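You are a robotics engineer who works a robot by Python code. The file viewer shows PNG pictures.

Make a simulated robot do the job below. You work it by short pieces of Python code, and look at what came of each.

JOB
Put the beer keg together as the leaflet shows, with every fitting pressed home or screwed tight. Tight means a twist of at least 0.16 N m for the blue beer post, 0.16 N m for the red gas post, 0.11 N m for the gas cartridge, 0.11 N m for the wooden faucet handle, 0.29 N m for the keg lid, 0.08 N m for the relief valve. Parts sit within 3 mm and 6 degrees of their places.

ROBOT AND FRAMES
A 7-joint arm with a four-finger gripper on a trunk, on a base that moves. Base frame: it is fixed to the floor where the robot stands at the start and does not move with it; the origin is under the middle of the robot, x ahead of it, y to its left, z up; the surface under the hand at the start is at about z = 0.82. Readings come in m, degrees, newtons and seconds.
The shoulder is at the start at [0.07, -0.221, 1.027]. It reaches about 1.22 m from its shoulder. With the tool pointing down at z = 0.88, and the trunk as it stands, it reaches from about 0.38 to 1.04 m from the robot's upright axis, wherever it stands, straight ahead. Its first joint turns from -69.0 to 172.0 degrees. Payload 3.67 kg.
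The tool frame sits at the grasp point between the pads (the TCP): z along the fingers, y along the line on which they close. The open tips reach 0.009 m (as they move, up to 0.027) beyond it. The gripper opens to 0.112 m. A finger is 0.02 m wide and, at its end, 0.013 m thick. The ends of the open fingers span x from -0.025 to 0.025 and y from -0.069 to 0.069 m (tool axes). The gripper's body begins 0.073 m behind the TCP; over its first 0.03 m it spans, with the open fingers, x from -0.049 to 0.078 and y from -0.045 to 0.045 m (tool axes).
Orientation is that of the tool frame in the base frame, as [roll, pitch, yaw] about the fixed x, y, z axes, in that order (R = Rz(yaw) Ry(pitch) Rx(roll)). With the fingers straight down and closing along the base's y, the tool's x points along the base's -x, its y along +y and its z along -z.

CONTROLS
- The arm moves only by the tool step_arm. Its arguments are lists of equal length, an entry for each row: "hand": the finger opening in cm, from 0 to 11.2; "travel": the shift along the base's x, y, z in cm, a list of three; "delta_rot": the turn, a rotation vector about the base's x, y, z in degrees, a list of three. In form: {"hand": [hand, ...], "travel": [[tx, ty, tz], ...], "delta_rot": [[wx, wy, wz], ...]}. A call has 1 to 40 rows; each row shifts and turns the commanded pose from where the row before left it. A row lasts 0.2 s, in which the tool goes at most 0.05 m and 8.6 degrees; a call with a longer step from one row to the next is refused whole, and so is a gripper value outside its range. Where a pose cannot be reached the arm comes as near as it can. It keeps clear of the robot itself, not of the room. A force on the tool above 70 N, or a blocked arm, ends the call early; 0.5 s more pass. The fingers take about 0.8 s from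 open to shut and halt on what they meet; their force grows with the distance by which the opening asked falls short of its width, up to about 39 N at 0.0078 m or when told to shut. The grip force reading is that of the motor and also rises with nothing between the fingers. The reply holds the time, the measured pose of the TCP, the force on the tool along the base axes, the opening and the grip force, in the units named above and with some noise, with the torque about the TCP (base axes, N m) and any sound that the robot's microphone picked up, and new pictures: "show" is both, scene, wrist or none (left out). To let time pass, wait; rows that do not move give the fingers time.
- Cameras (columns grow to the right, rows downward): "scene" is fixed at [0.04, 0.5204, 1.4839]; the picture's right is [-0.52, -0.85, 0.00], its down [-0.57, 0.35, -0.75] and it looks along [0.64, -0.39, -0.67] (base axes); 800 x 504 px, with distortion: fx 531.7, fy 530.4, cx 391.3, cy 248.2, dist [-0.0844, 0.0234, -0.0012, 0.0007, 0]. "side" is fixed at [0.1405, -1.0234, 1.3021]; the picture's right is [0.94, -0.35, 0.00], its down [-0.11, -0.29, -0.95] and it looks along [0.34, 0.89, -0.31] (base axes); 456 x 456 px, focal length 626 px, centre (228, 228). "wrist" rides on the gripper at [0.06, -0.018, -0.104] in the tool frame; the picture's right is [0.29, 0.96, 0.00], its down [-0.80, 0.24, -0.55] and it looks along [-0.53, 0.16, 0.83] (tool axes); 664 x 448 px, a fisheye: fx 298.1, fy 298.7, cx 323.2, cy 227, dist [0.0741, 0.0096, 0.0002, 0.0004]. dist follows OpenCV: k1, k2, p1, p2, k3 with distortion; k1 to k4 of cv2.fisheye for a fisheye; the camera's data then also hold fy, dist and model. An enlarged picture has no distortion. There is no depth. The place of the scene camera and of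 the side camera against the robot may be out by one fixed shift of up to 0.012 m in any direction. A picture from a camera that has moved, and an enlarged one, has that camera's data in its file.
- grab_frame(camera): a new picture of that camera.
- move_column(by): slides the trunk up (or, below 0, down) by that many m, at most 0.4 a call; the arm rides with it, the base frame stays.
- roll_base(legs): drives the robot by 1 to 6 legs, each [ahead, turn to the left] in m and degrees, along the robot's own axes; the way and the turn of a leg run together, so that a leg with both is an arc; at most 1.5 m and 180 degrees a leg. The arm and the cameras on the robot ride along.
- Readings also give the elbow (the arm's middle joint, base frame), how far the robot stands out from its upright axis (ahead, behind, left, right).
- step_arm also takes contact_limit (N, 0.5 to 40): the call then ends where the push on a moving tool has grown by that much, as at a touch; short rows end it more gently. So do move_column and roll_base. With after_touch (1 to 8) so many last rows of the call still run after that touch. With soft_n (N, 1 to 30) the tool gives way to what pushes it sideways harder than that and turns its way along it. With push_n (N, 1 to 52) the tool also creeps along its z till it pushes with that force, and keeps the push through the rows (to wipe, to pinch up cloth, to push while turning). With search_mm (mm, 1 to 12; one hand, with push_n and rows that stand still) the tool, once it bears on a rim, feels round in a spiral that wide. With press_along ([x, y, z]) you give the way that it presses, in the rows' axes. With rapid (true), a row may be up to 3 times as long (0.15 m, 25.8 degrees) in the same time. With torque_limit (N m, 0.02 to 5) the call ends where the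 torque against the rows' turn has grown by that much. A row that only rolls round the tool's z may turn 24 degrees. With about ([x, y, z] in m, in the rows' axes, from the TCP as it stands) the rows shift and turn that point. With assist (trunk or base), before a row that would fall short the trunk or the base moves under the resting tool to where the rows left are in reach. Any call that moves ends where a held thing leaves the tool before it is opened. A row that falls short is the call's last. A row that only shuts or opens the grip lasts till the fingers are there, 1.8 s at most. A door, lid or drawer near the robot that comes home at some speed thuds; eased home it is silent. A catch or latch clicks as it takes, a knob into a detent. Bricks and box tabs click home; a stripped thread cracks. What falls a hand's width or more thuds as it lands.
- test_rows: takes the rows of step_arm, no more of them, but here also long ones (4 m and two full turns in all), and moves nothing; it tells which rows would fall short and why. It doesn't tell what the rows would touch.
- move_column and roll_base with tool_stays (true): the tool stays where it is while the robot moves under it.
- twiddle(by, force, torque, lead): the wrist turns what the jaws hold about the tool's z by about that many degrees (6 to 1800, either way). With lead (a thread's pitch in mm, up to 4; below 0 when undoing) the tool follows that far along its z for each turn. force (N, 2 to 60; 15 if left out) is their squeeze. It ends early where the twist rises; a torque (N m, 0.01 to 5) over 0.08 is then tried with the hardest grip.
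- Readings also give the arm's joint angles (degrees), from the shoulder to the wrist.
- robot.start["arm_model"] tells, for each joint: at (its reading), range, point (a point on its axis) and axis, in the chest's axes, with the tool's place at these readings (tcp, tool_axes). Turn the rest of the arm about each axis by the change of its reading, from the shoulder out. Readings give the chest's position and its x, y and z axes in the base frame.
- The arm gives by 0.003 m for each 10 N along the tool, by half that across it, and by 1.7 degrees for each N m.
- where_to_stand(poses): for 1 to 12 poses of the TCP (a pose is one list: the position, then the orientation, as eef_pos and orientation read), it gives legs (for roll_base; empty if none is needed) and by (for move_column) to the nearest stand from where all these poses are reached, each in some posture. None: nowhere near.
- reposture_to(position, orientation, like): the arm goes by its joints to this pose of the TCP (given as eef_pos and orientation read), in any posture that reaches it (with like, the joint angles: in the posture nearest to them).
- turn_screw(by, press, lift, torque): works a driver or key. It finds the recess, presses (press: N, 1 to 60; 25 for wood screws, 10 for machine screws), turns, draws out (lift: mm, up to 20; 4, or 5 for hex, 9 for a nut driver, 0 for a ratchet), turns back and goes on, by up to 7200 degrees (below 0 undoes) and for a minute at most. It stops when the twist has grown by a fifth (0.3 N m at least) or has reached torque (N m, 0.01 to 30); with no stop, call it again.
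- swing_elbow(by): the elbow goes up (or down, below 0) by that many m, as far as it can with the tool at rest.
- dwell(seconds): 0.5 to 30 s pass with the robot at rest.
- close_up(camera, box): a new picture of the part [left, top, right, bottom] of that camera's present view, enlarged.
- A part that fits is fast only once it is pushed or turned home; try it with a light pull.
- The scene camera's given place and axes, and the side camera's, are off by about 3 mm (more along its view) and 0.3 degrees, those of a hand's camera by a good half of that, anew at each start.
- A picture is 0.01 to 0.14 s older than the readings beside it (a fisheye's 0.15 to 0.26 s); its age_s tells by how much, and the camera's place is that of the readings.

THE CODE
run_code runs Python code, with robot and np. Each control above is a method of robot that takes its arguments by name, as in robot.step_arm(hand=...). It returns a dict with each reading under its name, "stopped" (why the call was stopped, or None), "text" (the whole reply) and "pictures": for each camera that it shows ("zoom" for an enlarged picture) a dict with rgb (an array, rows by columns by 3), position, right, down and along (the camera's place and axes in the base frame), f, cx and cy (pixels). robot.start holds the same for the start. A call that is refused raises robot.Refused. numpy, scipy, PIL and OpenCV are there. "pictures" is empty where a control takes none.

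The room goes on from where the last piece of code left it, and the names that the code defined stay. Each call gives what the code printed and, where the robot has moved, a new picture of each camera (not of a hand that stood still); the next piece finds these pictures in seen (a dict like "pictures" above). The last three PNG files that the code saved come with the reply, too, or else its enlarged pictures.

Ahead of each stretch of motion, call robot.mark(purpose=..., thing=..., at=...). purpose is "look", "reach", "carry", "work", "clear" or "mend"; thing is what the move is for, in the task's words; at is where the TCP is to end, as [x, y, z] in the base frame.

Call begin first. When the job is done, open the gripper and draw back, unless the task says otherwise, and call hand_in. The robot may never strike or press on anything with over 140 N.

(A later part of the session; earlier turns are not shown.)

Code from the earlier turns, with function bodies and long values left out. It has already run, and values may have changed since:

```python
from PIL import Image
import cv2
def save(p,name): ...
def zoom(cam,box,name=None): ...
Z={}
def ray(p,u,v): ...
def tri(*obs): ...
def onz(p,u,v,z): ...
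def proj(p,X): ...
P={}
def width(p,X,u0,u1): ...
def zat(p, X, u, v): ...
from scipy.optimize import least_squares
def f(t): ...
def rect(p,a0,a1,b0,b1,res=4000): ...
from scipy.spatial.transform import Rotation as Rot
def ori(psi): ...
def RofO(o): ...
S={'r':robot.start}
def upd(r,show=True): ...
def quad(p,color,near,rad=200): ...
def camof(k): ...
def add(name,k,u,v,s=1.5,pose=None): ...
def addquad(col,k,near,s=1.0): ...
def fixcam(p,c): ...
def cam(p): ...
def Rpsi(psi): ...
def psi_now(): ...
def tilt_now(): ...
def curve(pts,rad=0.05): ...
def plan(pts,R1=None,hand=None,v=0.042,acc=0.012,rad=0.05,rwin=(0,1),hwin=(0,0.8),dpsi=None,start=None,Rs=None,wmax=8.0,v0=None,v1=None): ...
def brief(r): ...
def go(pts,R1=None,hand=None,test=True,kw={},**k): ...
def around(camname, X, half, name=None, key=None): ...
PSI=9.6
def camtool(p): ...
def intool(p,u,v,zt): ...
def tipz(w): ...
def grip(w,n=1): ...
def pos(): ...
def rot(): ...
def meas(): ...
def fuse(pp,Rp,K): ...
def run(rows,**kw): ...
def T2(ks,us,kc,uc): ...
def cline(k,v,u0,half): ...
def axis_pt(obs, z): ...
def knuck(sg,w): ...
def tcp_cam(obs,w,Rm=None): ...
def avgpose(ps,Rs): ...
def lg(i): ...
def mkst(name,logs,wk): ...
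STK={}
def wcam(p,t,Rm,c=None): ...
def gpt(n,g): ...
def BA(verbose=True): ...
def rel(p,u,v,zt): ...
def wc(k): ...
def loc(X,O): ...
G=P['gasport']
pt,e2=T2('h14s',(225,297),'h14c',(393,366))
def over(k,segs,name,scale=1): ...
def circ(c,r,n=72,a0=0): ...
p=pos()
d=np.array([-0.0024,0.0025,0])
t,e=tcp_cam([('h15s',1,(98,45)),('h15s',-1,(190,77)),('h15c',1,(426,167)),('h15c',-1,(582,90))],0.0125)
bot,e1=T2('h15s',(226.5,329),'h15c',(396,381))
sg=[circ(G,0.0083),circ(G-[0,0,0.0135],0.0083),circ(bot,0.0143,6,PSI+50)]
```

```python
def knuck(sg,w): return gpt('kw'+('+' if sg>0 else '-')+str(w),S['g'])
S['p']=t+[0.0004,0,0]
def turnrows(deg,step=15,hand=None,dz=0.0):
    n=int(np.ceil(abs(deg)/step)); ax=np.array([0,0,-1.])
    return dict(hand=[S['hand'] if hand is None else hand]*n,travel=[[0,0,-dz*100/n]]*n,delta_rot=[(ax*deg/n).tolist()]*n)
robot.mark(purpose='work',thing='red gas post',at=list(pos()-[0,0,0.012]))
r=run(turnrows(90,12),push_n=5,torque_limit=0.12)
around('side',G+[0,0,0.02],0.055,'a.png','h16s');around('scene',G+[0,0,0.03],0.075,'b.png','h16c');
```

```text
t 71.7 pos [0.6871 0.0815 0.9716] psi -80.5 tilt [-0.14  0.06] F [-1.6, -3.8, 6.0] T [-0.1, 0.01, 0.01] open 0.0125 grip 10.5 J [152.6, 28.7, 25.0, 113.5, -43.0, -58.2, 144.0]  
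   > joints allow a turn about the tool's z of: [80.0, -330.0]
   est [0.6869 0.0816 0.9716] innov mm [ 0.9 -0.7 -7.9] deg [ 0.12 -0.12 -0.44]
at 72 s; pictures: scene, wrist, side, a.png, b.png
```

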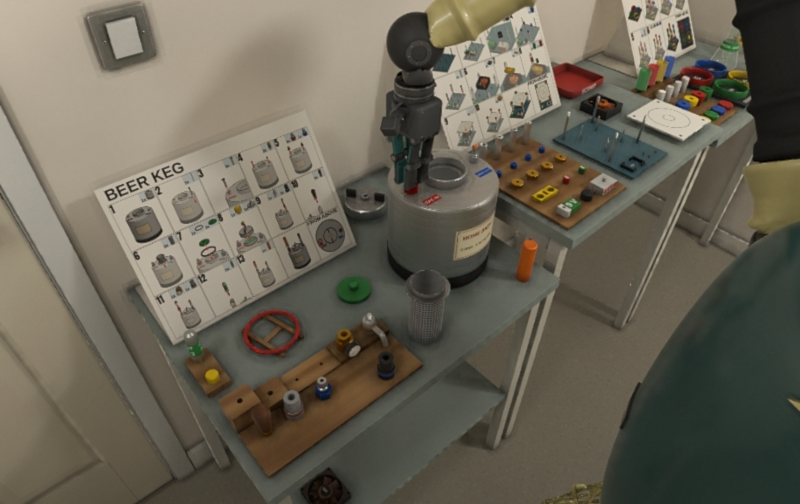

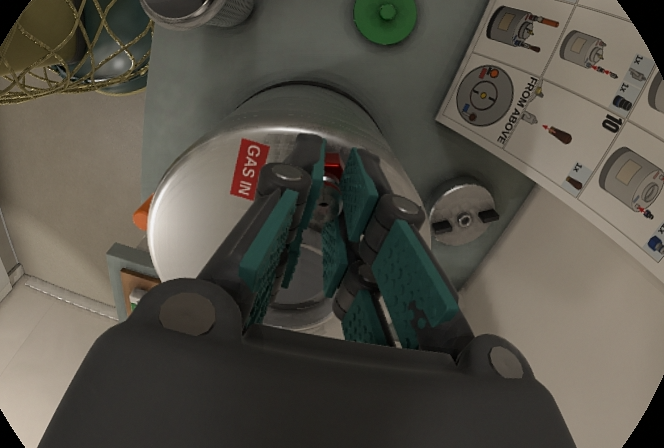

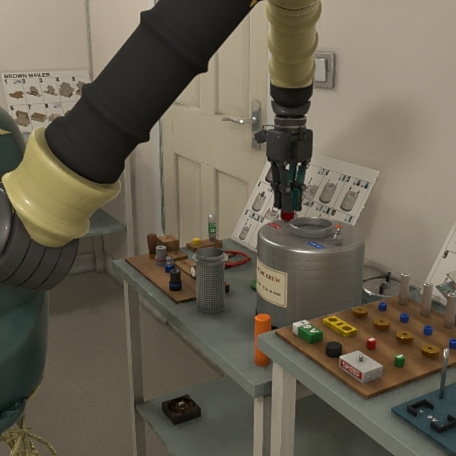

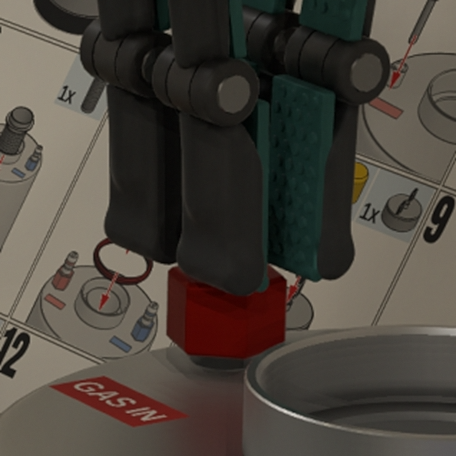

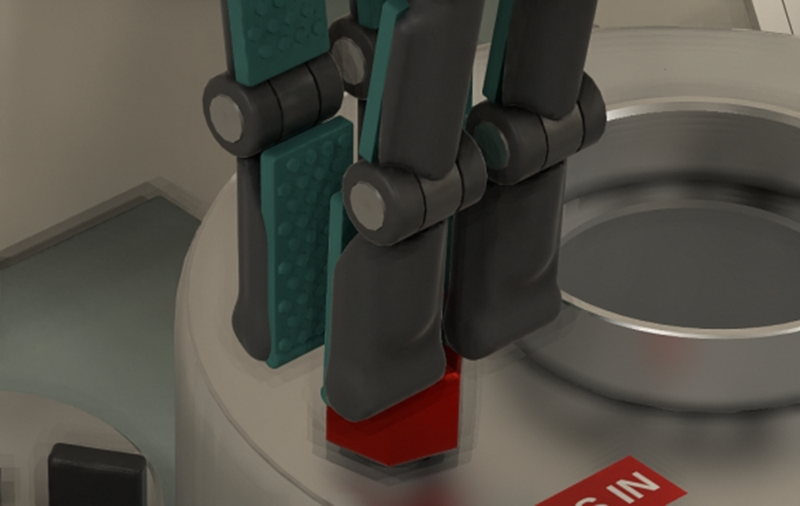

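```python
def knuckb(sg,w,sx=1):
    k=knuck(sg,w); k[0]*=sx; return k
def tcp_cam(obs,w,Rm=None):
    Rm=rot() if Rm is None else Rm
    def f(x): return np.concatenate([proj(cam(o[0]),x+Rm.apply(knuckb(o[1],w,o[3] if len(o)>3 else 1)))[0]-o[2] for o in obs])
    s=least_squares(f,pos(),x_scale=0.001); return s.x,s.fun.round(1)
t1,e=tcp_cam([('h16s',1,(231,94),-1),('h16s',-1,(366,73),-1),('h16c',-1,(226,119)),('h16c',1,(367,206))],0.0125); print(t1,e)
for s1 in (1,-1):
    print(proj(cam('h16s'),[pos()+rot().apply(knuckb(s1,0.0125,-1))]),proj(cam('h16c'),[pos()+rot().apply(knuckb(s1,0.0125,1))]))
Z['c1']=around('side',G+[0,0,0.0],0.025,'a.png')
rows=turnrows(60,12); rows['travel'][0]=[-0.02,-0.05,0]
r=run(rows,push_n=5,torque_limit=0.12)
Z['c3']=around('side',G+[0,0,0.0],0.025,'b.png')
```

```text
[0.6885 0.0827 0.9699] [ 139.   -18.4 -131.9   23.3  138.4   87.7 -145.1  -88.9]
[[366.5554  70.3555]] [[231.5782 111.4416]]
[[230.3257  91.0312]] [[374.5009 201.0694]]
t 73.2 pos [0.6867 0.0812 0.9705] psi -140.5 tilt [0.09 0.42] F [-1.7, 1.8, 4.7] T [-0.02, 0.08, 0.03] open 0.0125 grip 10.7 J [159.2, 5.3, 4.7, 113.6, -8.6, -46.0, 173.8]  
   > joints allow a turn about the tool's z of: [20.0, -360.0]
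   est [0.6867 0.0812 0.9707] innov mm [-0.   0.1 -1.1] deg [ 0.34 -0.14  0.01]
at 73 s; pictures: scene, wrist, side, a.png, b.png
```

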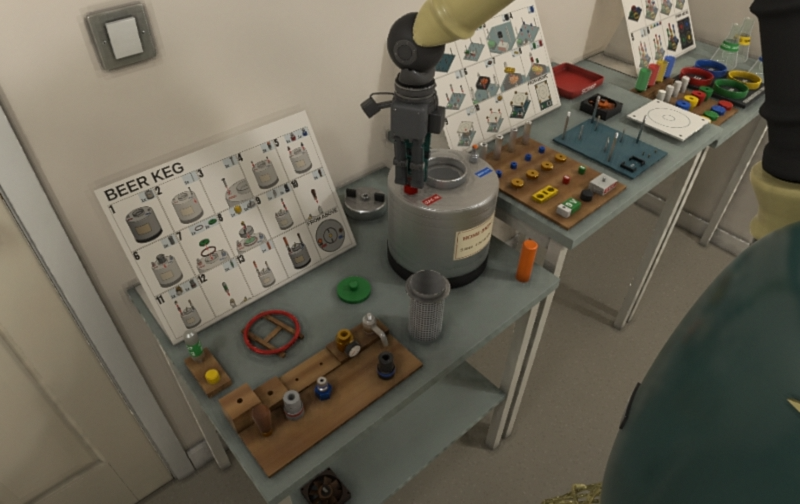

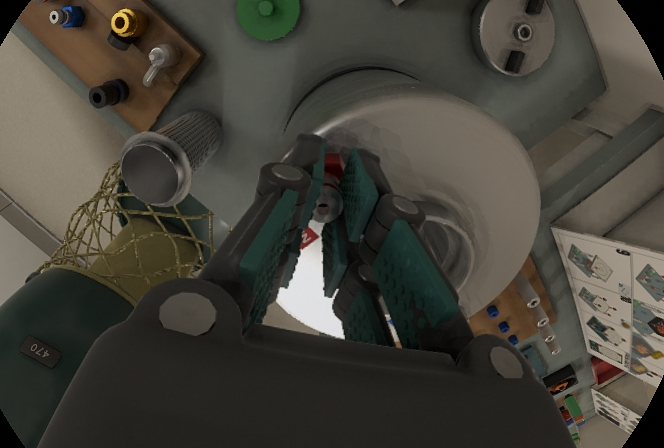

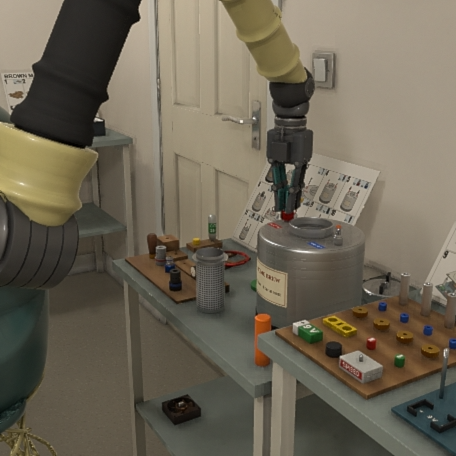

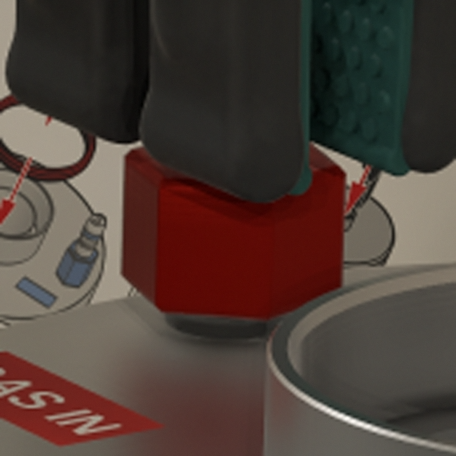

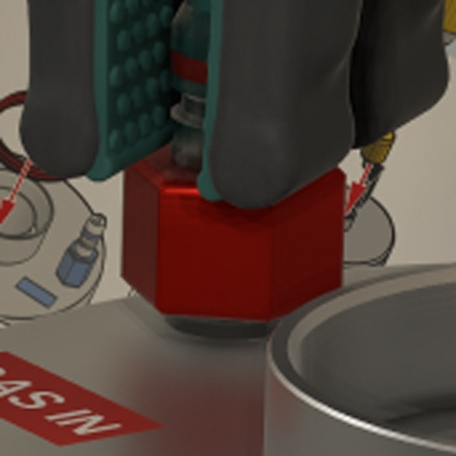

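```python
def edge_v(k,u0,u1,v0,v1):
    im=Z[k]['rgb'].astype(float); s=(im[...,0]-im[...,1])[v0:v1,u0:u1].mean(1); g=-np.gradient(s); g=np.clip(g-0.3*g.max(),0,None); return v0+(g*np.arange(len(g))).sum()/g.sum()
a,b=edge_v('c1',175,260,305,332),edge_v('c3',175,260,305,332)
sc=np.linalg.norm(proj(cam('c1'),G)[0]-proj(cam('c1'),G-[0,0,0.001])[0]); print(a,b,sc,'pitch',(b-a)/sc*6)
def tw(**k):
    r=upd(robot.twiddle(**k),False); m,Rm=meas(); S['p']=m; S['R']=Rm; S['hand']=round(r['opening']*100,2); brief(r); return r
r=tw(by=720,force=15,torque=0.22,lead=2.0)
Z['c4']=around('side',G+[0,0,0.0],0.025,'a.png')
```

```text
315.2643669560012 317.04243182105574 7.433228604565898 pitch 1.4352295291677377
t 128.6 pos [0.6864 0.0826 0.9671] psi 39.5 tilt [-0.86 -0.84] F [0.4, -0.5, -0.5] T [-0.05, -0.01, 0.02] open 0.0192 grip 0.0 J [149.3, 32.8, 30.2, 113.1, -48.0, -62.8, 28.1]  
   > mean force: [0.12, 0.07, 0.12]
   > fingers rolled: 720.0
   > strokes: 6
at 129 s; pictures: scene, wrist, side, a.png
```

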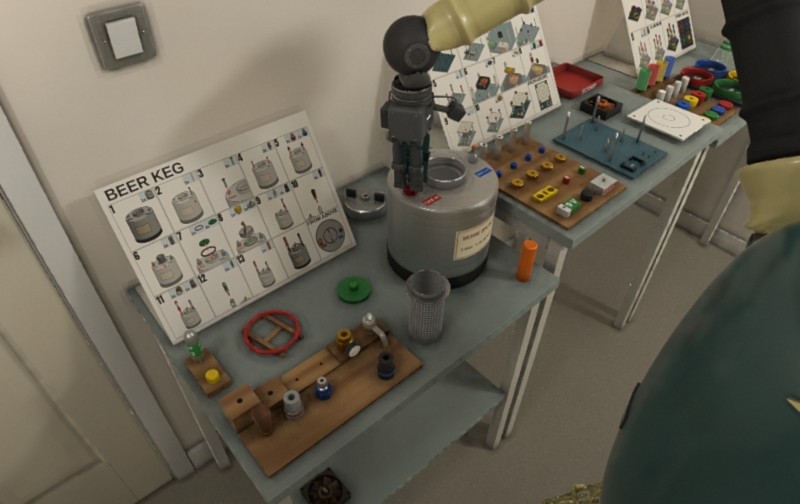

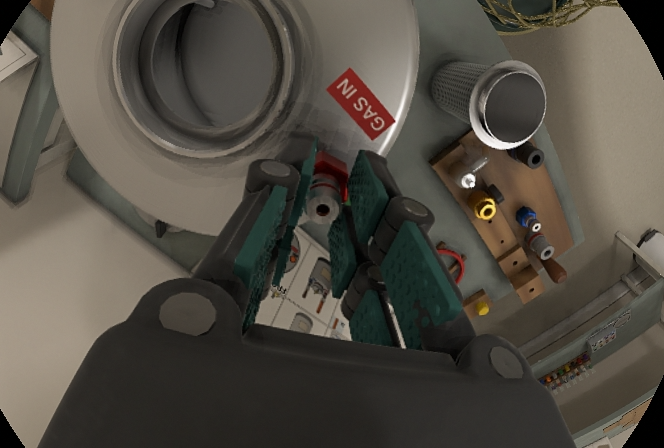

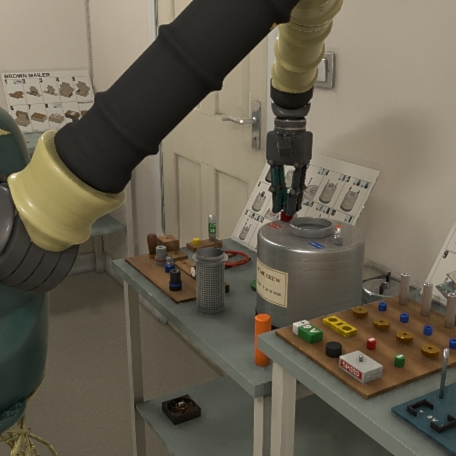

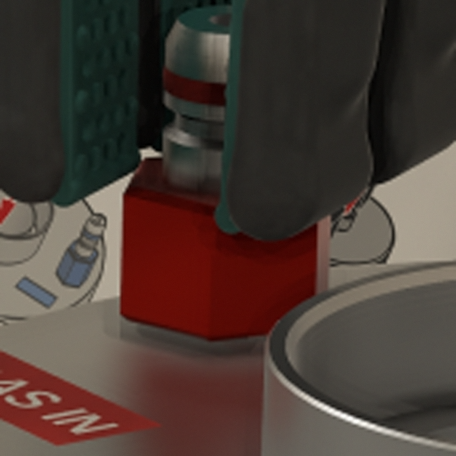

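```python
Z['c5']=around('scene',G+[0,0,0.0],0.035,'b.png')
def fithex(obs,c0,a0):
    def f(x):
        H=circ([x[0],x[1],x[2]],x[4],6,x[3])[:6]; out=[]
        for k,uv in obs:
            d=proj(cam(k),H)-uv; out+=list(d[np.argmin(np.linalg.norm(d,axis=1))])
        return np.r_[out,(x[0]-c0[0])/0.0003,(x[1]-c0[1])/0.0003,(x[4]-0.0144)/0.0002]
    best=min((least_squares(f,[*c0,a,0.0144],x_scale=[.001,.001,.001,1,.001]) for a in range(0,60,10)),key=lambda s:s.cost)
    return best.x,best.fun.round(1)
print(fithex([('c3',(122,277)),('c3',(160,314)),('c3',(272,319))],G-[0,0,0.009],0))
print(fithex([('c4',(121,316)),('c4',(211,339))],G-[0,0,0.012],0))
print(P['rBL'],P['rFL'])
```

```text
(array([ 0.687 ,  0.0816,  0.9243, 24.4524,  0.0145]), array([-0.1,  1.8,  0. , -2.8,  0.1,  1. , -0. ,  0. ,  0.5]))
(array([ 0.6866,  0.0818,  0.9217, 55.4312,  0.0146]), array([ 0.9, -0.4, -0.2,  0.4, -1.5,  0.7,  1.2]))
[0.6547 0.08   0.9194] [0.639  0.0773 0.9194]
at 129 s; pictures: b.png
```

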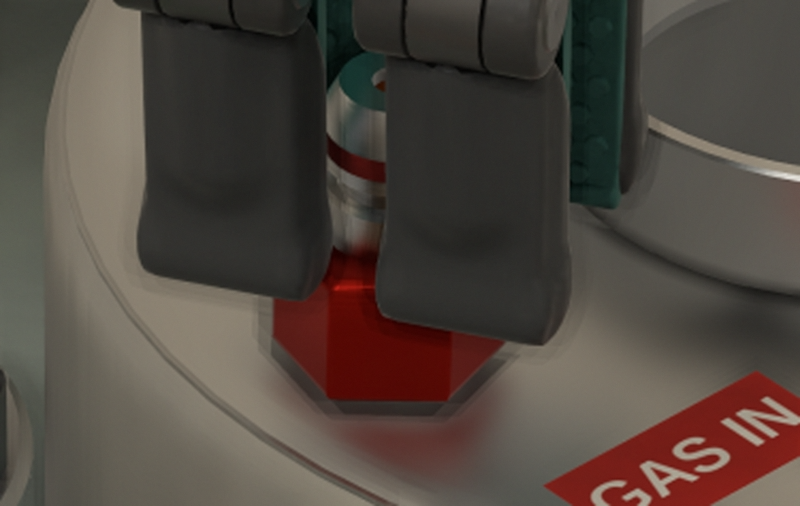

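```python
zw=zoom('wrist',[290,175,356,241],'a.png')
print(camtool(zw)[0],meas()[0])
m2,R2=camtool(zw); S['p']=(meas()[0]+m2)/2; S['R']=Rot.concatenate([meas()[1],R2]).mean()
print(rel(seen['wrist'],323,208,pos()[2]-0.9607), tilt_now())
def wind(deg,xy,z,hand,step=20):
    # open-handed turn back (counter-clockwise) while easing onto the axis xy and level
    ps=psi_now(); R1=Rpsi(ps+deg); p=pos(); d=np.r_[xy[:2],z]-p
    lev=(Rpsi(ps)*rot().inv()).as_rotvec(degrees=True)
    n=int(np.ceil(abs(deg)/step))
    return dict(hand=[hand]*(n+1),travel=[(d*100).tolist()]+[[0,0,0]]*n,delta_rot=[lev.tolist()]+[[0,0,deg/n]]*n)
rows=wind(160,[0.6868,0.0815],0.9685,2.3)
print(robot.test_rows(**rows)['text'])
r=run(rows)
zw=zoom('wrist',[290,175,356,241],'b.png')
```

```text
[0.6849 0.0837 0.9658] [0.6864 0.0826 0.9671]
[ 0.0009 -0.0008  0.0057] [-0.817  -0.8052]
every row is in reach
t 130.9 pos [0.6864 0.0826 0.9692] psi -160.4 tilt [-0.03  0.02] F [0.5, -1.3, 0.1] T [-0.05, -0.03, 0.01] open 0.0233 grip 0.0 J [132.6, 47.4, 55.5, 113.6, -64.7, -79.1, -119.8]  
   > joints allow a turn about the tool's z of: [360.0, -50.0]
   est [0.6867 0.0818 0.9687] innov mm [-0.4  1.1  0.7] deg [0.06 0.13 0.16]
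at 131 s; pictures: scene, wrist, side, a.png, b.png
```

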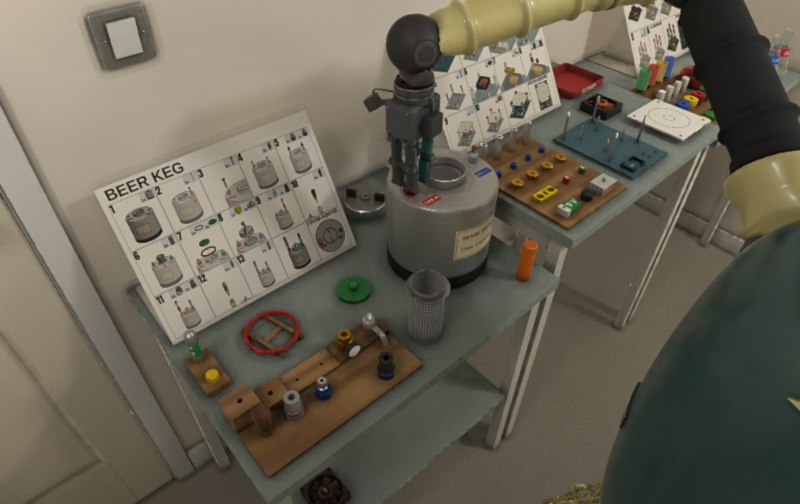

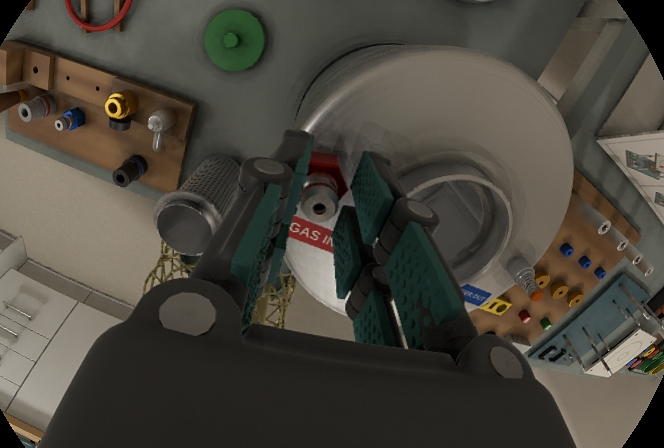

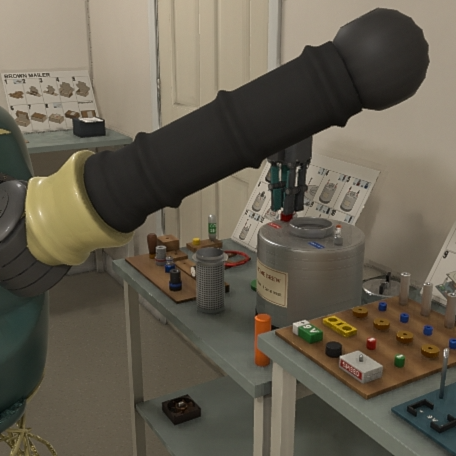

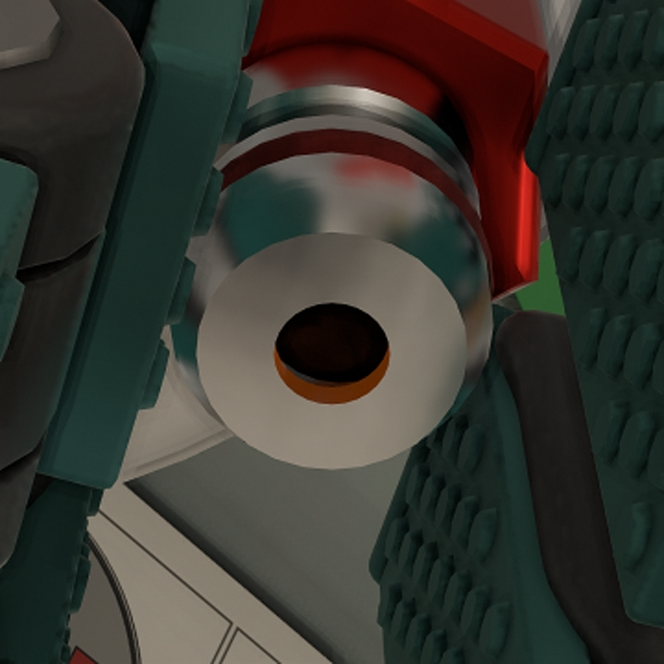

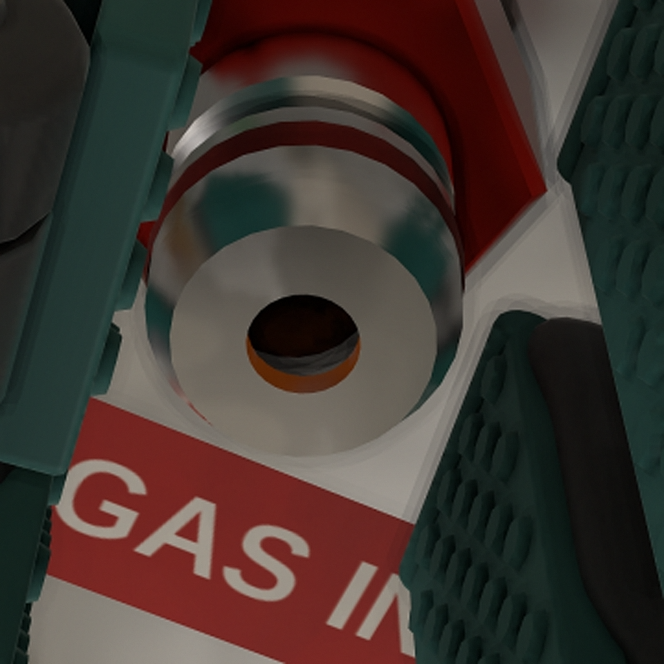

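```python
o=rel(zw,303,343,pos()[2]-0.9607); print(o)
d=rot().apply([o[0],o[1],0])
r=run(dict(hand=[1.9,0.85],travel=[(d*100).tolist(),[0,0,0]],delta_rot=[[0,0,0]]*2))
r=run(turnrows(280,10),push_n=3,torque_limit=0.2)
Z['c6']=around('side',G+[0,0,0.0],0.025,'a.png')
```

```text
[-0.0012 -0.0017  0.008 ]
t 131.6 pos [0.6862 0.0818 0.9674] psi -160.4 tilt [-0.05  0.  ] F [1.5, -1.9, 0.2] T [-0.03, -0.01, -0.03] open 0.0132 grip 20.5 J [132.7, 47.3, 55.5, 113.7, -64.6, -79.1, -119.6]  
   > joints allow a turn about the tool's z of: [360.0, -50.0]
   est [0.6853 0.0827 0.9684] innov mm [ 1.2 -1.2 -1.3] deg [-0.05  0.06  0.02]
t 137.7 pos [0.6858 0.082  0.9677] psi -80.6 tilt [-0.15 -0.11] F [2.2, -1.1, 0.8] T [0.1, -0.11, 0.04] open 0.0132 grip 19.4 J [159.1, -0.1, 0.9, 113.6, -0.4, -45.6, 106.7]  
   > joints allow a turn about the tool's z of: [60.0, -330.0]
   est [0.6857 0.0821 0.9678] innov mm [ 0.5 -0.7 -0.7] deg [-0.09  0.17 -0.28]
at 138 s; pictures: scene, wrist, side, a.png
```

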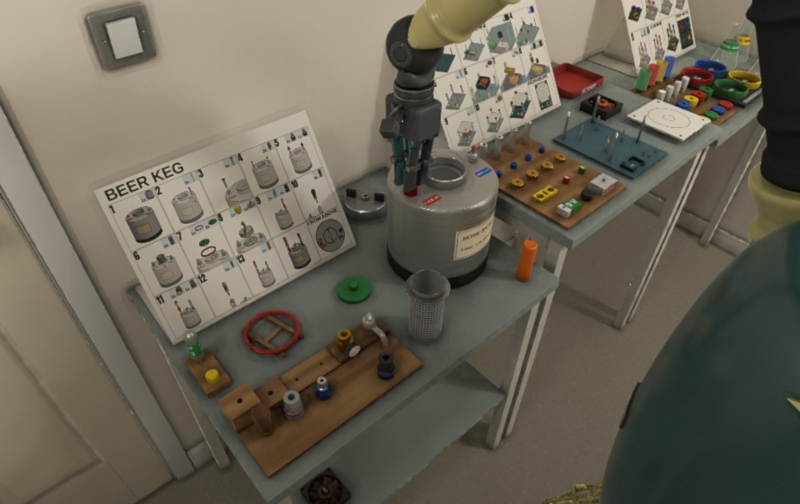

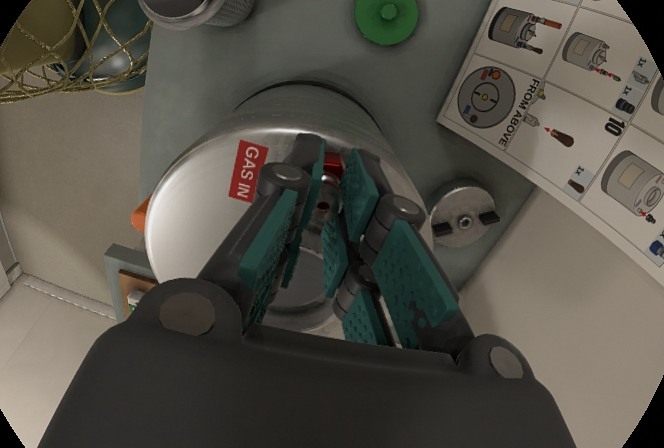

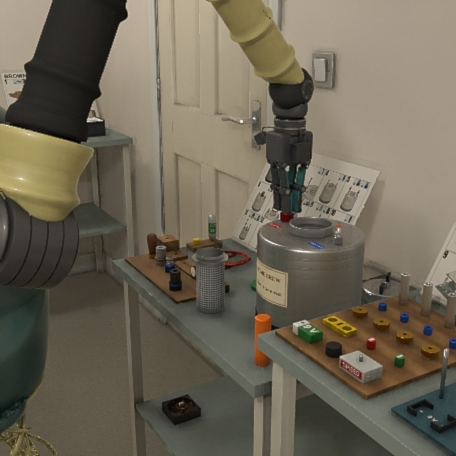

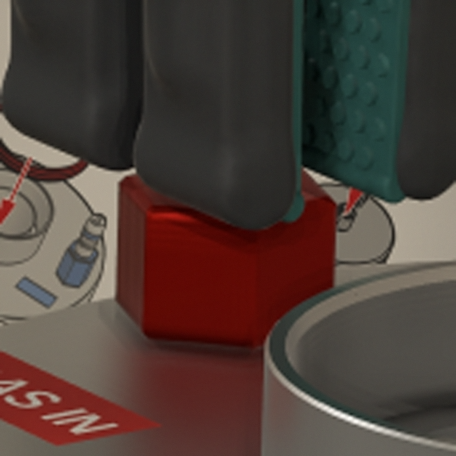

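```python
print(fithex([('c6',(116,303)),('c6',(143,335)),('c6',(254,346))],G-[0.0005,0,0.012],0))
rows=turnrows(56,8); rows['travel'][0]=[0.03,-0.015,0]
r=run(rows,push_n=3,torque_limit=0.18)
Z['c7']=around('side',G+[0,0,0.0],0.025,'a.png')
```

```text
(array([ 0.6861,  0.0818,  0.9208, 79.057 ,  0.0145]), array([ 0.1, -1.2,  0.9,  0.1, -0.3,  1. , -1.5,  0.7,  0.6]))
t 139.1 pos [0.6856 0.0823 0.9675] psi -105.1 tilt [-0.06 -0.09] F [1.2, -1.3, 0.2] T [-0.01, 0.01, -0.04] open 0.0132 grip 20.0 J [159.0, -6.3, -3.6, 113.7, 9.9, -46.0, 122.0] STOP stopped in row 4: the torque grew by the amount asked; the commanded pose is now the measured one
   > joints allow a turn about the tool's z of: [30.0, -360.0]
   > stopped in row 4: the torque grew by the amount asked; the commanded pose is now the measured one
   est [0.6857 0.0822 0.9676] innov mm [-0.4  0.3 -0.3] deg [-0.09 -0.14 31.54]
at 139 s; pictures: scene, wrist, side, a.png
```

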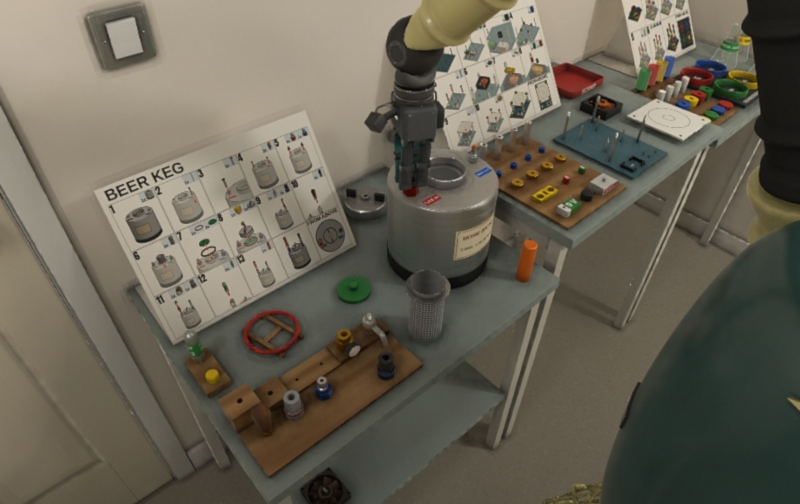

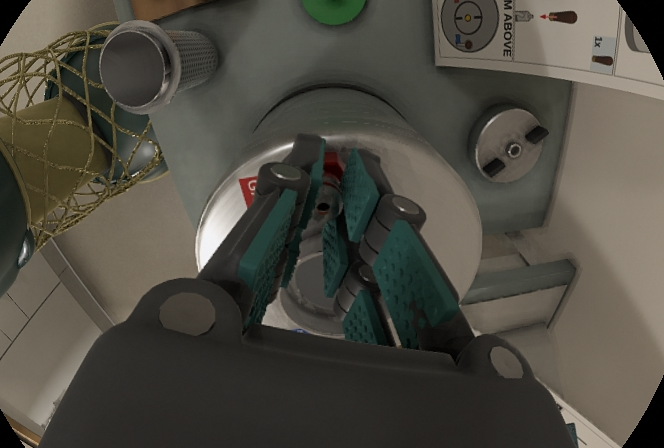

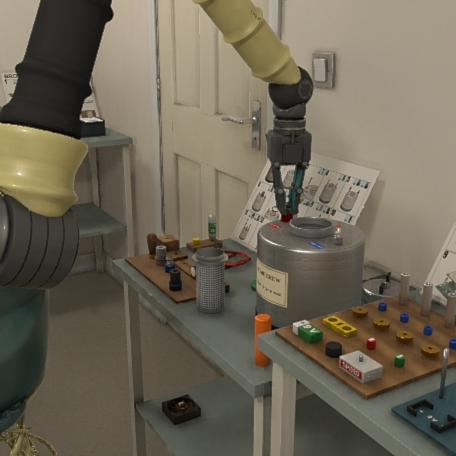

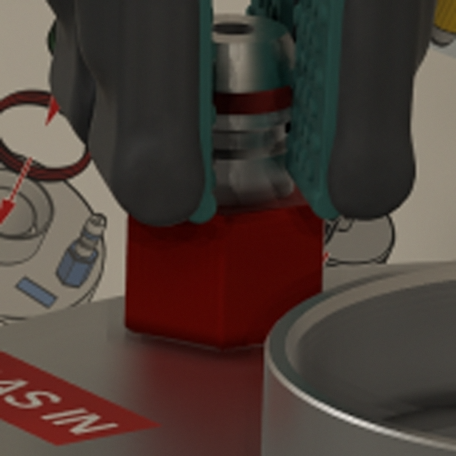

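```python
print(fithex([('c7',(126,331)),('c7',(221,347))],G-[0.0008,-0.0002,0.012],0))
r=run(turnrows(3,1),torque_limit=0.26)
print(r['text'])
Z['c8']=around('side',G+[0,0,0.0],0.025,'a.png')
```

```text
(array([0.686 , 0.0819, 0.9205, 3.3367, 0.0143]), array([-0.1, -1.9,  0.5,  1.9, -0.9,  0.4, -0.6]))
t 140.2 pos [0.6856 0.0822 0.9675] psi -108.0 tilt [-0.06 -0.03] F [-0.6, 0.8, 0.1] T [0.02, 0.04, 0.16] open 0.0132 grip 20.1 J [158.9, -6.8, -4.0, 113.7, 10.9, -46.2, 123.6]  
   > joints allow a turn about the tool's z of: [30.0, -360.0]
   est [0.6857 0.0822 0.9675] innov mm [-0.1 -0.  -0.1] deg [0.21 0.   0.4 ]
time: 140.2
eef_pos: [0.6856, 0.0822, 0.9675]
orientation: [-179.9, -0.1, 72.3]
wrist_force: [-0.6, 0.8, 0.1]
torque: [0.02, 0.04, 0.16]
opening: 0.0132
grip_force: 20.1
joint angles: [158.9, -6.8, -4.0, 113.7, 10.9, -46.2, 123.6]
elbow: [0.3306, -0.0258, 1.4976]
joints allow a turn about the tool's z of: [30.0, -360.0]
trunk travel left (down, up): [-0.475, 0.365]
robot x, y, heading: [-0.0001, -0.0021, 25.1]
stands out: [0.718, 0.28, 0.3, 0.3]
chest position: [0.0004, -0.0, 1.0275]
chest axes: [[0.9076, 0.4199, -0.0001], [-0.4199, 0.9076, 0.0002], [0.0001, -0.0001, 1.0]]
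at 140 s; pictures: scene, wrist, side, a.png
```

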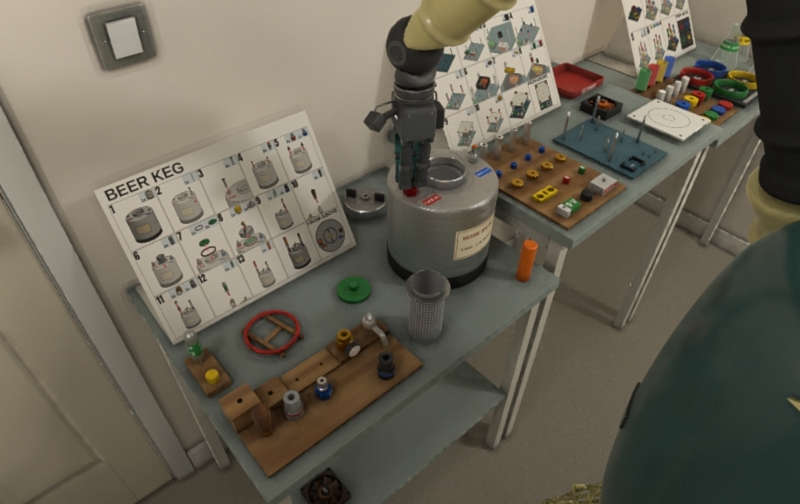

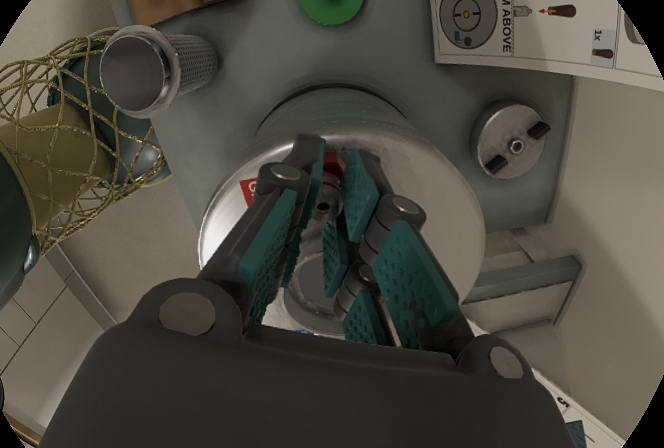

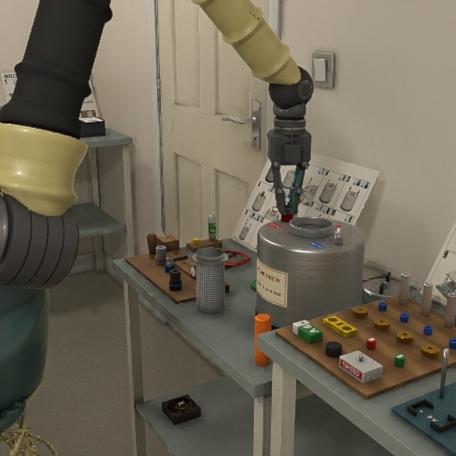

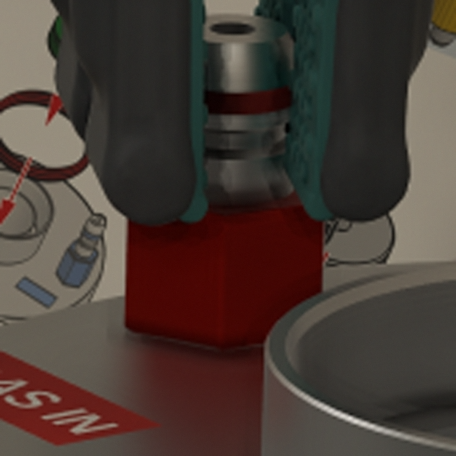

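```python
r=run(turnrows(1.5,0.75))
Z['c9']=around('side',G+[0,0,0.0],0.025,'a.png')
def cornerx(k,u0,u1,v0,v1):
    s=Z[k]['rgb'].astype(float)[v0:v1,u0:u1,0].mean(0); g=abs(np.gradient(cv2.GaussianBlur(s[None],(0,0),1.5)[0])); g=np.clip(g-0.5*g.max(),0,None); return u0+(g*np.arange(len(g))).sum()/g.sum()
print([cornerx(k,205,240,250,330) for k in('c7','c8','c9')])
```

```text
t 140.9 pos [0.6855 0.0822 0.9675] psi -109.5 tilt [-0.02 -0.03] F [2.0, -1.5, 0.3] T [-0.01, -0.05, 0.01] open 0.0131 grip 20.1 J [158.9, -7.4, -4.4, 113.8, 11.7, -46.1, 124.9]  
   > joints allow a turn about the tool's z of: [30.0, -360.0]
   est [0.6856 0.0822 0.9675] innov mm [-0.2 -0.  -0. ] deg [-0.   -0.16 -0.1 ]
[np.float64(223.4099531857872), np.float64(223.81209704120155), np.float64(223.25695864955702)]
at 141 s; pictures: scene, wrist, side, a.png
```

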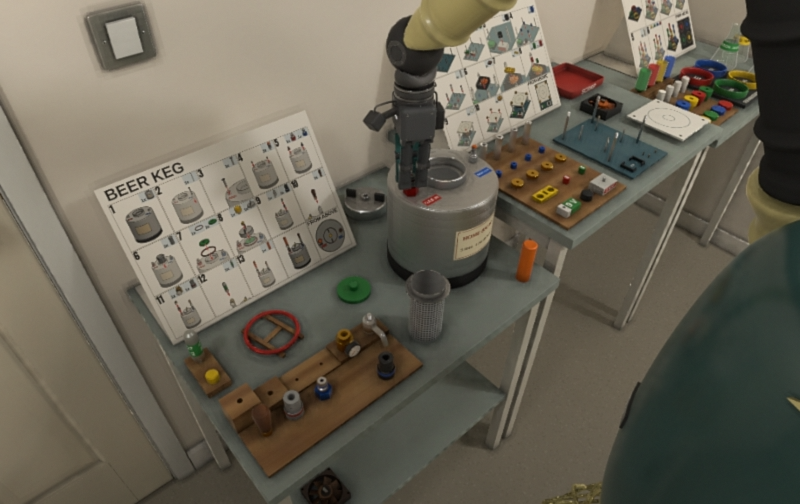

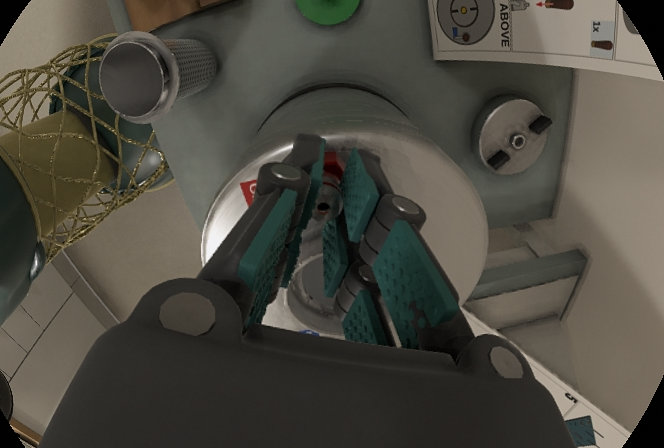

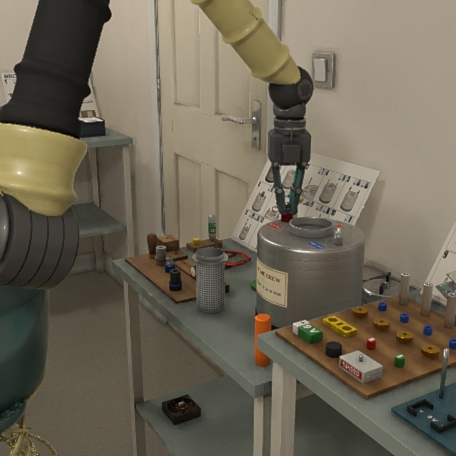

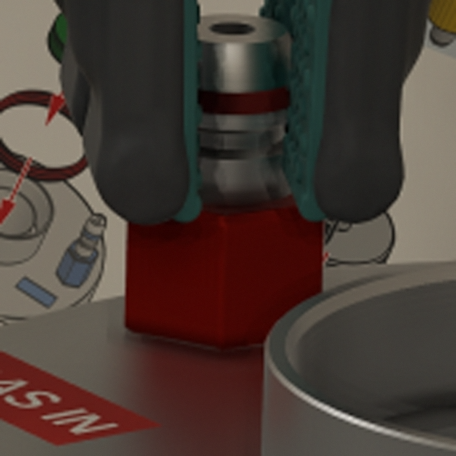

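```python
r=grip(0.0)
r=run(turnrows(18,1.5),torque_limit=0.23)
Z['c10']=around('side',G+[0,0,0.0],0.025,'a.png')
print([cornerx(k,185,240,250,330) for k in('c9','c10')])
```

```text
t 141.5 pos [0.6855 0.0822 0.9675] psi -109.6 tilt [ 0.01 -0.03] F [2.9, -1.6, 1.5] T [-0.03, -0.04, -0.04] open 0.0123 grip 39.2 J [158.9, -7.5, -4.4, 113.8, 11.8, -46.1, 125.1]  
   > mean force: [2.37, -1.38, 0.6]
   > joints allow a turn about the tool's z of: [30.0, -360.0]
   est [0.6856 0.0822 0.9675] innov mm [-0.1 -0.  -0. ] deg [-0.   -0.12 -0.37]
t 144.3 pos [0.6856 0.0822 0.9674] psi -117.7 tilt [ 0.   -0.01] F [-0.7, 0.2, 0.5] T [-0.01, -0.02, -0.04] open 0.0114 grip 38.9 J [158.7, -9.3, -5.9, 113.8, 14.9, -46.6, 130.0] STOP stopped in row 6: the torque grew by the amount asked; the commanded pose is now the measured one
   > joints allow a turn about the tool's z of: [20.0, -360.0]
   > stopped in row 6: the torque grew by the amount asked; the commanded pose is now the measured one
   est [0.6856 0.0822 0.9674] innov mm [ 0.  -0.  -0.1] deg [ 0.03 -0.    9.92]
[np.float64(223.25695864955702), np.float64(223.80620548238707)]
at 144 s; pictures: scene, wrist, side, a.png
```

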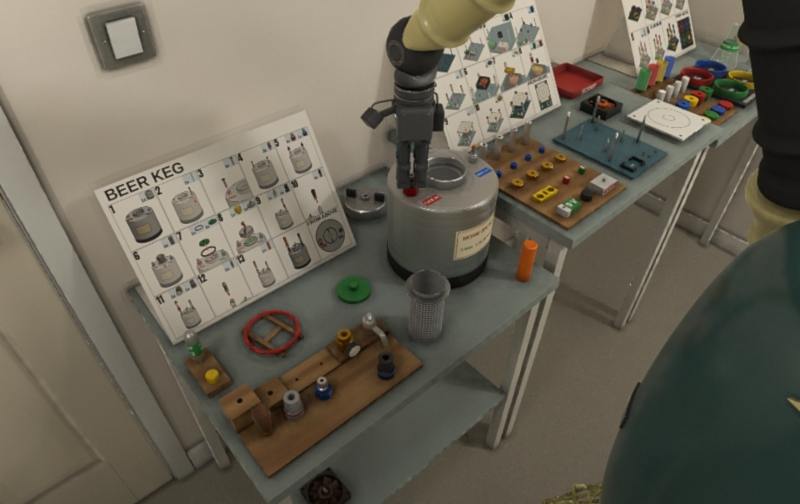

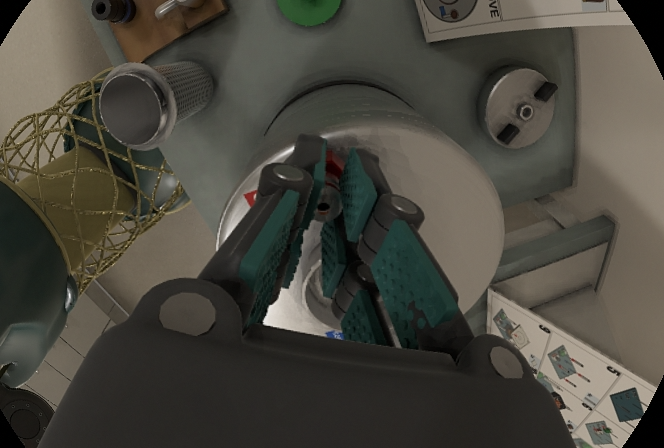

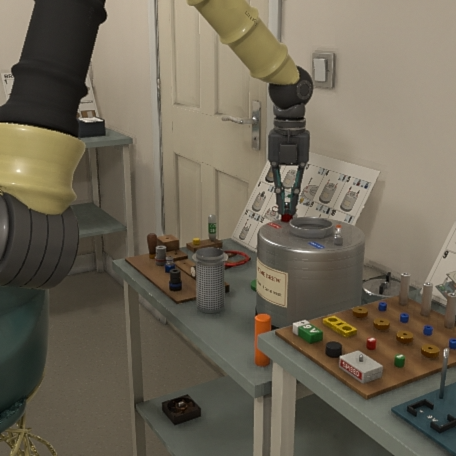

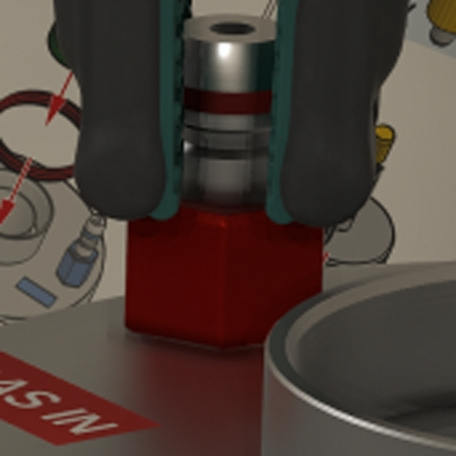

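```python
print(fithex([('c10',(126,331)),('c10',(223,347))],G-[0.0008,-0.0002,0.012],0), 'top',zat(cam('c10'),G-[0.0008,-0.0002,0],232,28))
grip(3.2)
rows=wind(120.5,[0.6858,0.0821],pos()[2],3.2)
rows['hand']+=[3.2,3.2]; rows['travel']+=[[0,0,-0.5],[0,0,-0.4]]; rows['delta_rot']+=[[0,0,0]]*2
r=run(rows)
zw=zoom('wrist',[270,140,380,250],'b.png');around('side',G+[0,0,0.02],0.05,'a.png','h17s');
```

```text
(array([ 0.6859,  0.0819,  0.9206, 64.4584,  0.0143]), array([ 0.1, -1.7,  0.3,  1.7, -1. ,  0.5, -0.3])) top 0.959082582911871
t 144.8 pos [0.6852 0.082  0.9671] psi -117.7 tilt [ 0. -0.] F [-1.0, 0.4, -0.4] T [-0.01, 0.01, -0.02] open 0.0317 grip 0.3 J [158.7, -9.3, -5.9, 113.7, 14.9, -46.6, 130.0]  
   > mean force: [-0.15, -0.2, -0.15]
   > joints allow a turn about the tool's z of: [20.0, -360.0]
   est [0.6855 0.0822 0.9673] innov mm [-0.4 -0.2 -0.3] deg [0.01 0.   0.  ]
t 147.2 pos [0.6871 0.0835 0.9583] psi 2.9 tilt [-0.02 -0.03] F [-0.1, -0.8, 0.8] T [0.02, 0.03, 0.0] open 0.0317 grip 0.0 J [156.0, 17.4, 14.4, 114.0, -28.9, -49.4, 48.4]  
   > joints allow a turn about the tool's z of: [140.0, -250.0]
   est [0.6861 0.0825 0.9583] innov mm [ 1.3  1.4 -0. ] deg [-0.1   0.09  0.2 ]
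at 147 s; pictures: scene, wrist, side, b.png, a.png
```

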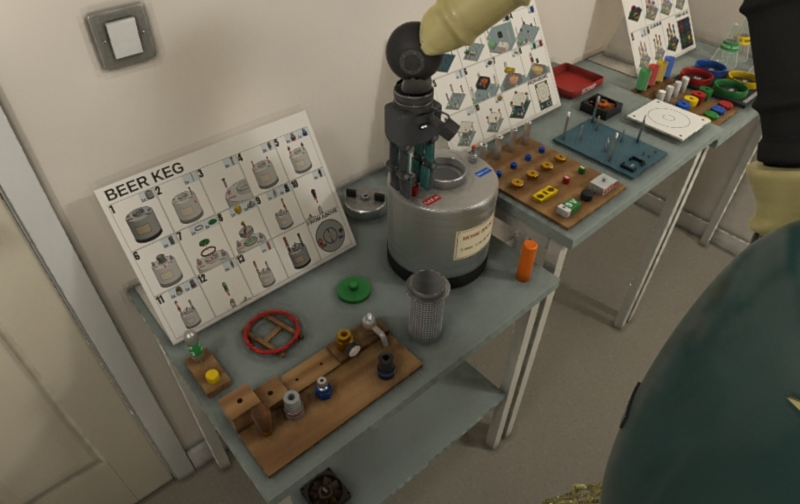

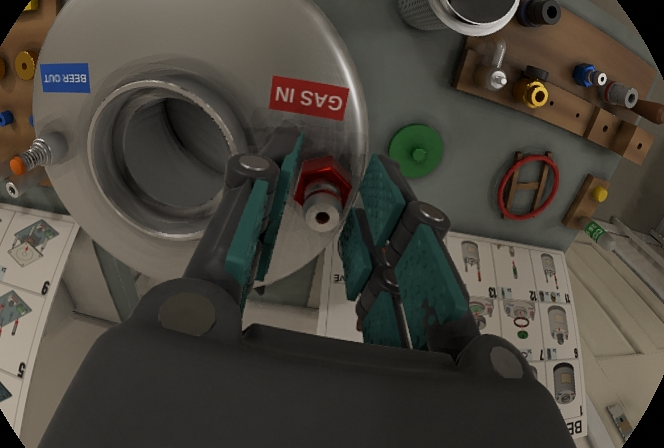

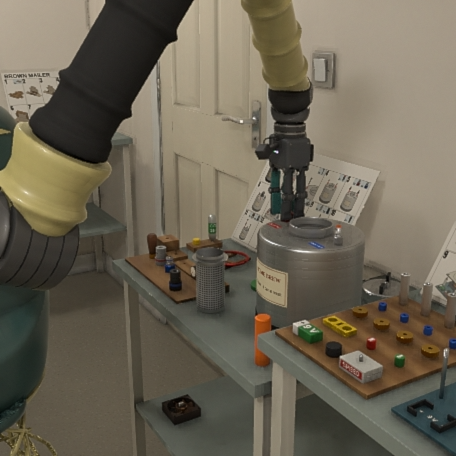

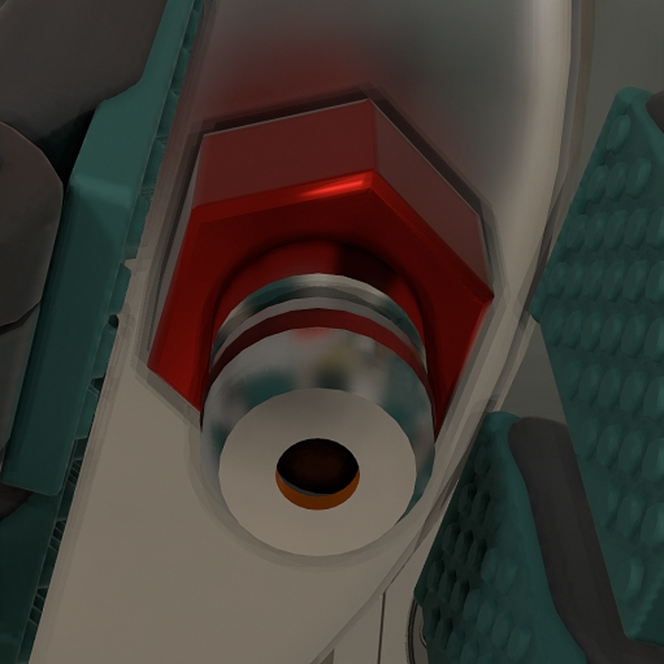

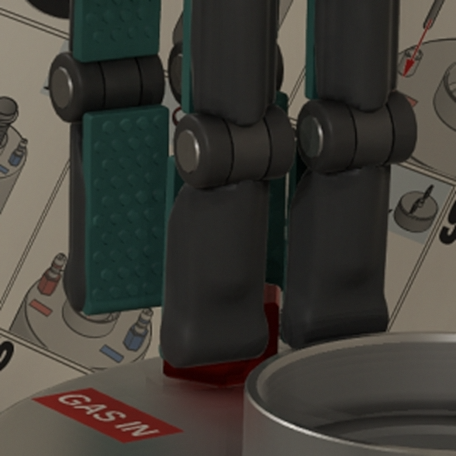

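```python
def circfit(p,pts,rad=None,z0=0.0):
    # circle in a tool-frame plane from rim pixels; if rad is given the depth is solved too
    def f(x):
        Q=np.array([rel(p,u,v,x[2]) for u,v in pts]); return np.r_[(np.linalg.norm(Q[:,:2]-x[:2],axis=1)-x[3])*1000,((x[3]-rad)*1e4 if rad else (x[2]-z0)*1e4)]
    c=rel(p,*np.mean(pts,0),z0); s=least_squares(f,[c[0],c[1],z0,0.007],x_scale=0.001); return s.x
zt=pos()[2]-0.9593
o=rel(zw,317,474,zt); print(o, circfit(zw,[(219,470),(416,474),(318,388),(317,555)],None,zt))
hc=[rel(zw,*c,zt+0.0215) for c in [(195,209),(372,172),(492,296),(148,364)]]; print(np.array(hc))
t,e=tcp_cam([('h17s',1,(61,87)),('h17s',-1,(189,151))],0.0317); print(t,e)
d=rot().apply([o[0],o[1],0])
r=run(dict(hand=[2.9,1.7],travel=[(d*100).tolist(),[0,0,0]],delta_rot=[[0,0,0]]*2))
Z['c11']=around('side',G+[0,0,0.0],0.025,'a.png')
```

```text
[ 0.0001 -0.0007 -0.001 ] [ 0.0001 -0.0007 -0.001   0.0068]
[[ 0.0073 -0.0127  0.0205]
 [ 0.0141 -0.0007  0.0205]
 [ 0.007   0.0115  0.0205]
 [-0.0067 -0.0129  0.0205]]
[0.6738 0.0567 0.9655] [ 0.2 -0.5 -0.2  0.5]
t 148.4 pos [0.6867 0.0835 0.9578] psi 2.9 tilt [-0.02  0.01] F [-0.6, 1.2, -0.8] T [0.0, -0.02, 0.02] open 0.0251 grip 38.4 J [155.9, 18.1, 14.8, 114.1, -29.6, -49.6, 49.0]  
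   > joints allow a turn about the tool's z of: [140.0, -250.0]
   est [0.6862 0.0822 0.9582] innov mm [ 0.6  1.8 -0.5] deg [ 0.13 -0.02  0.05]
at 148 s; pictures: scene, wrist, side, a.png
```

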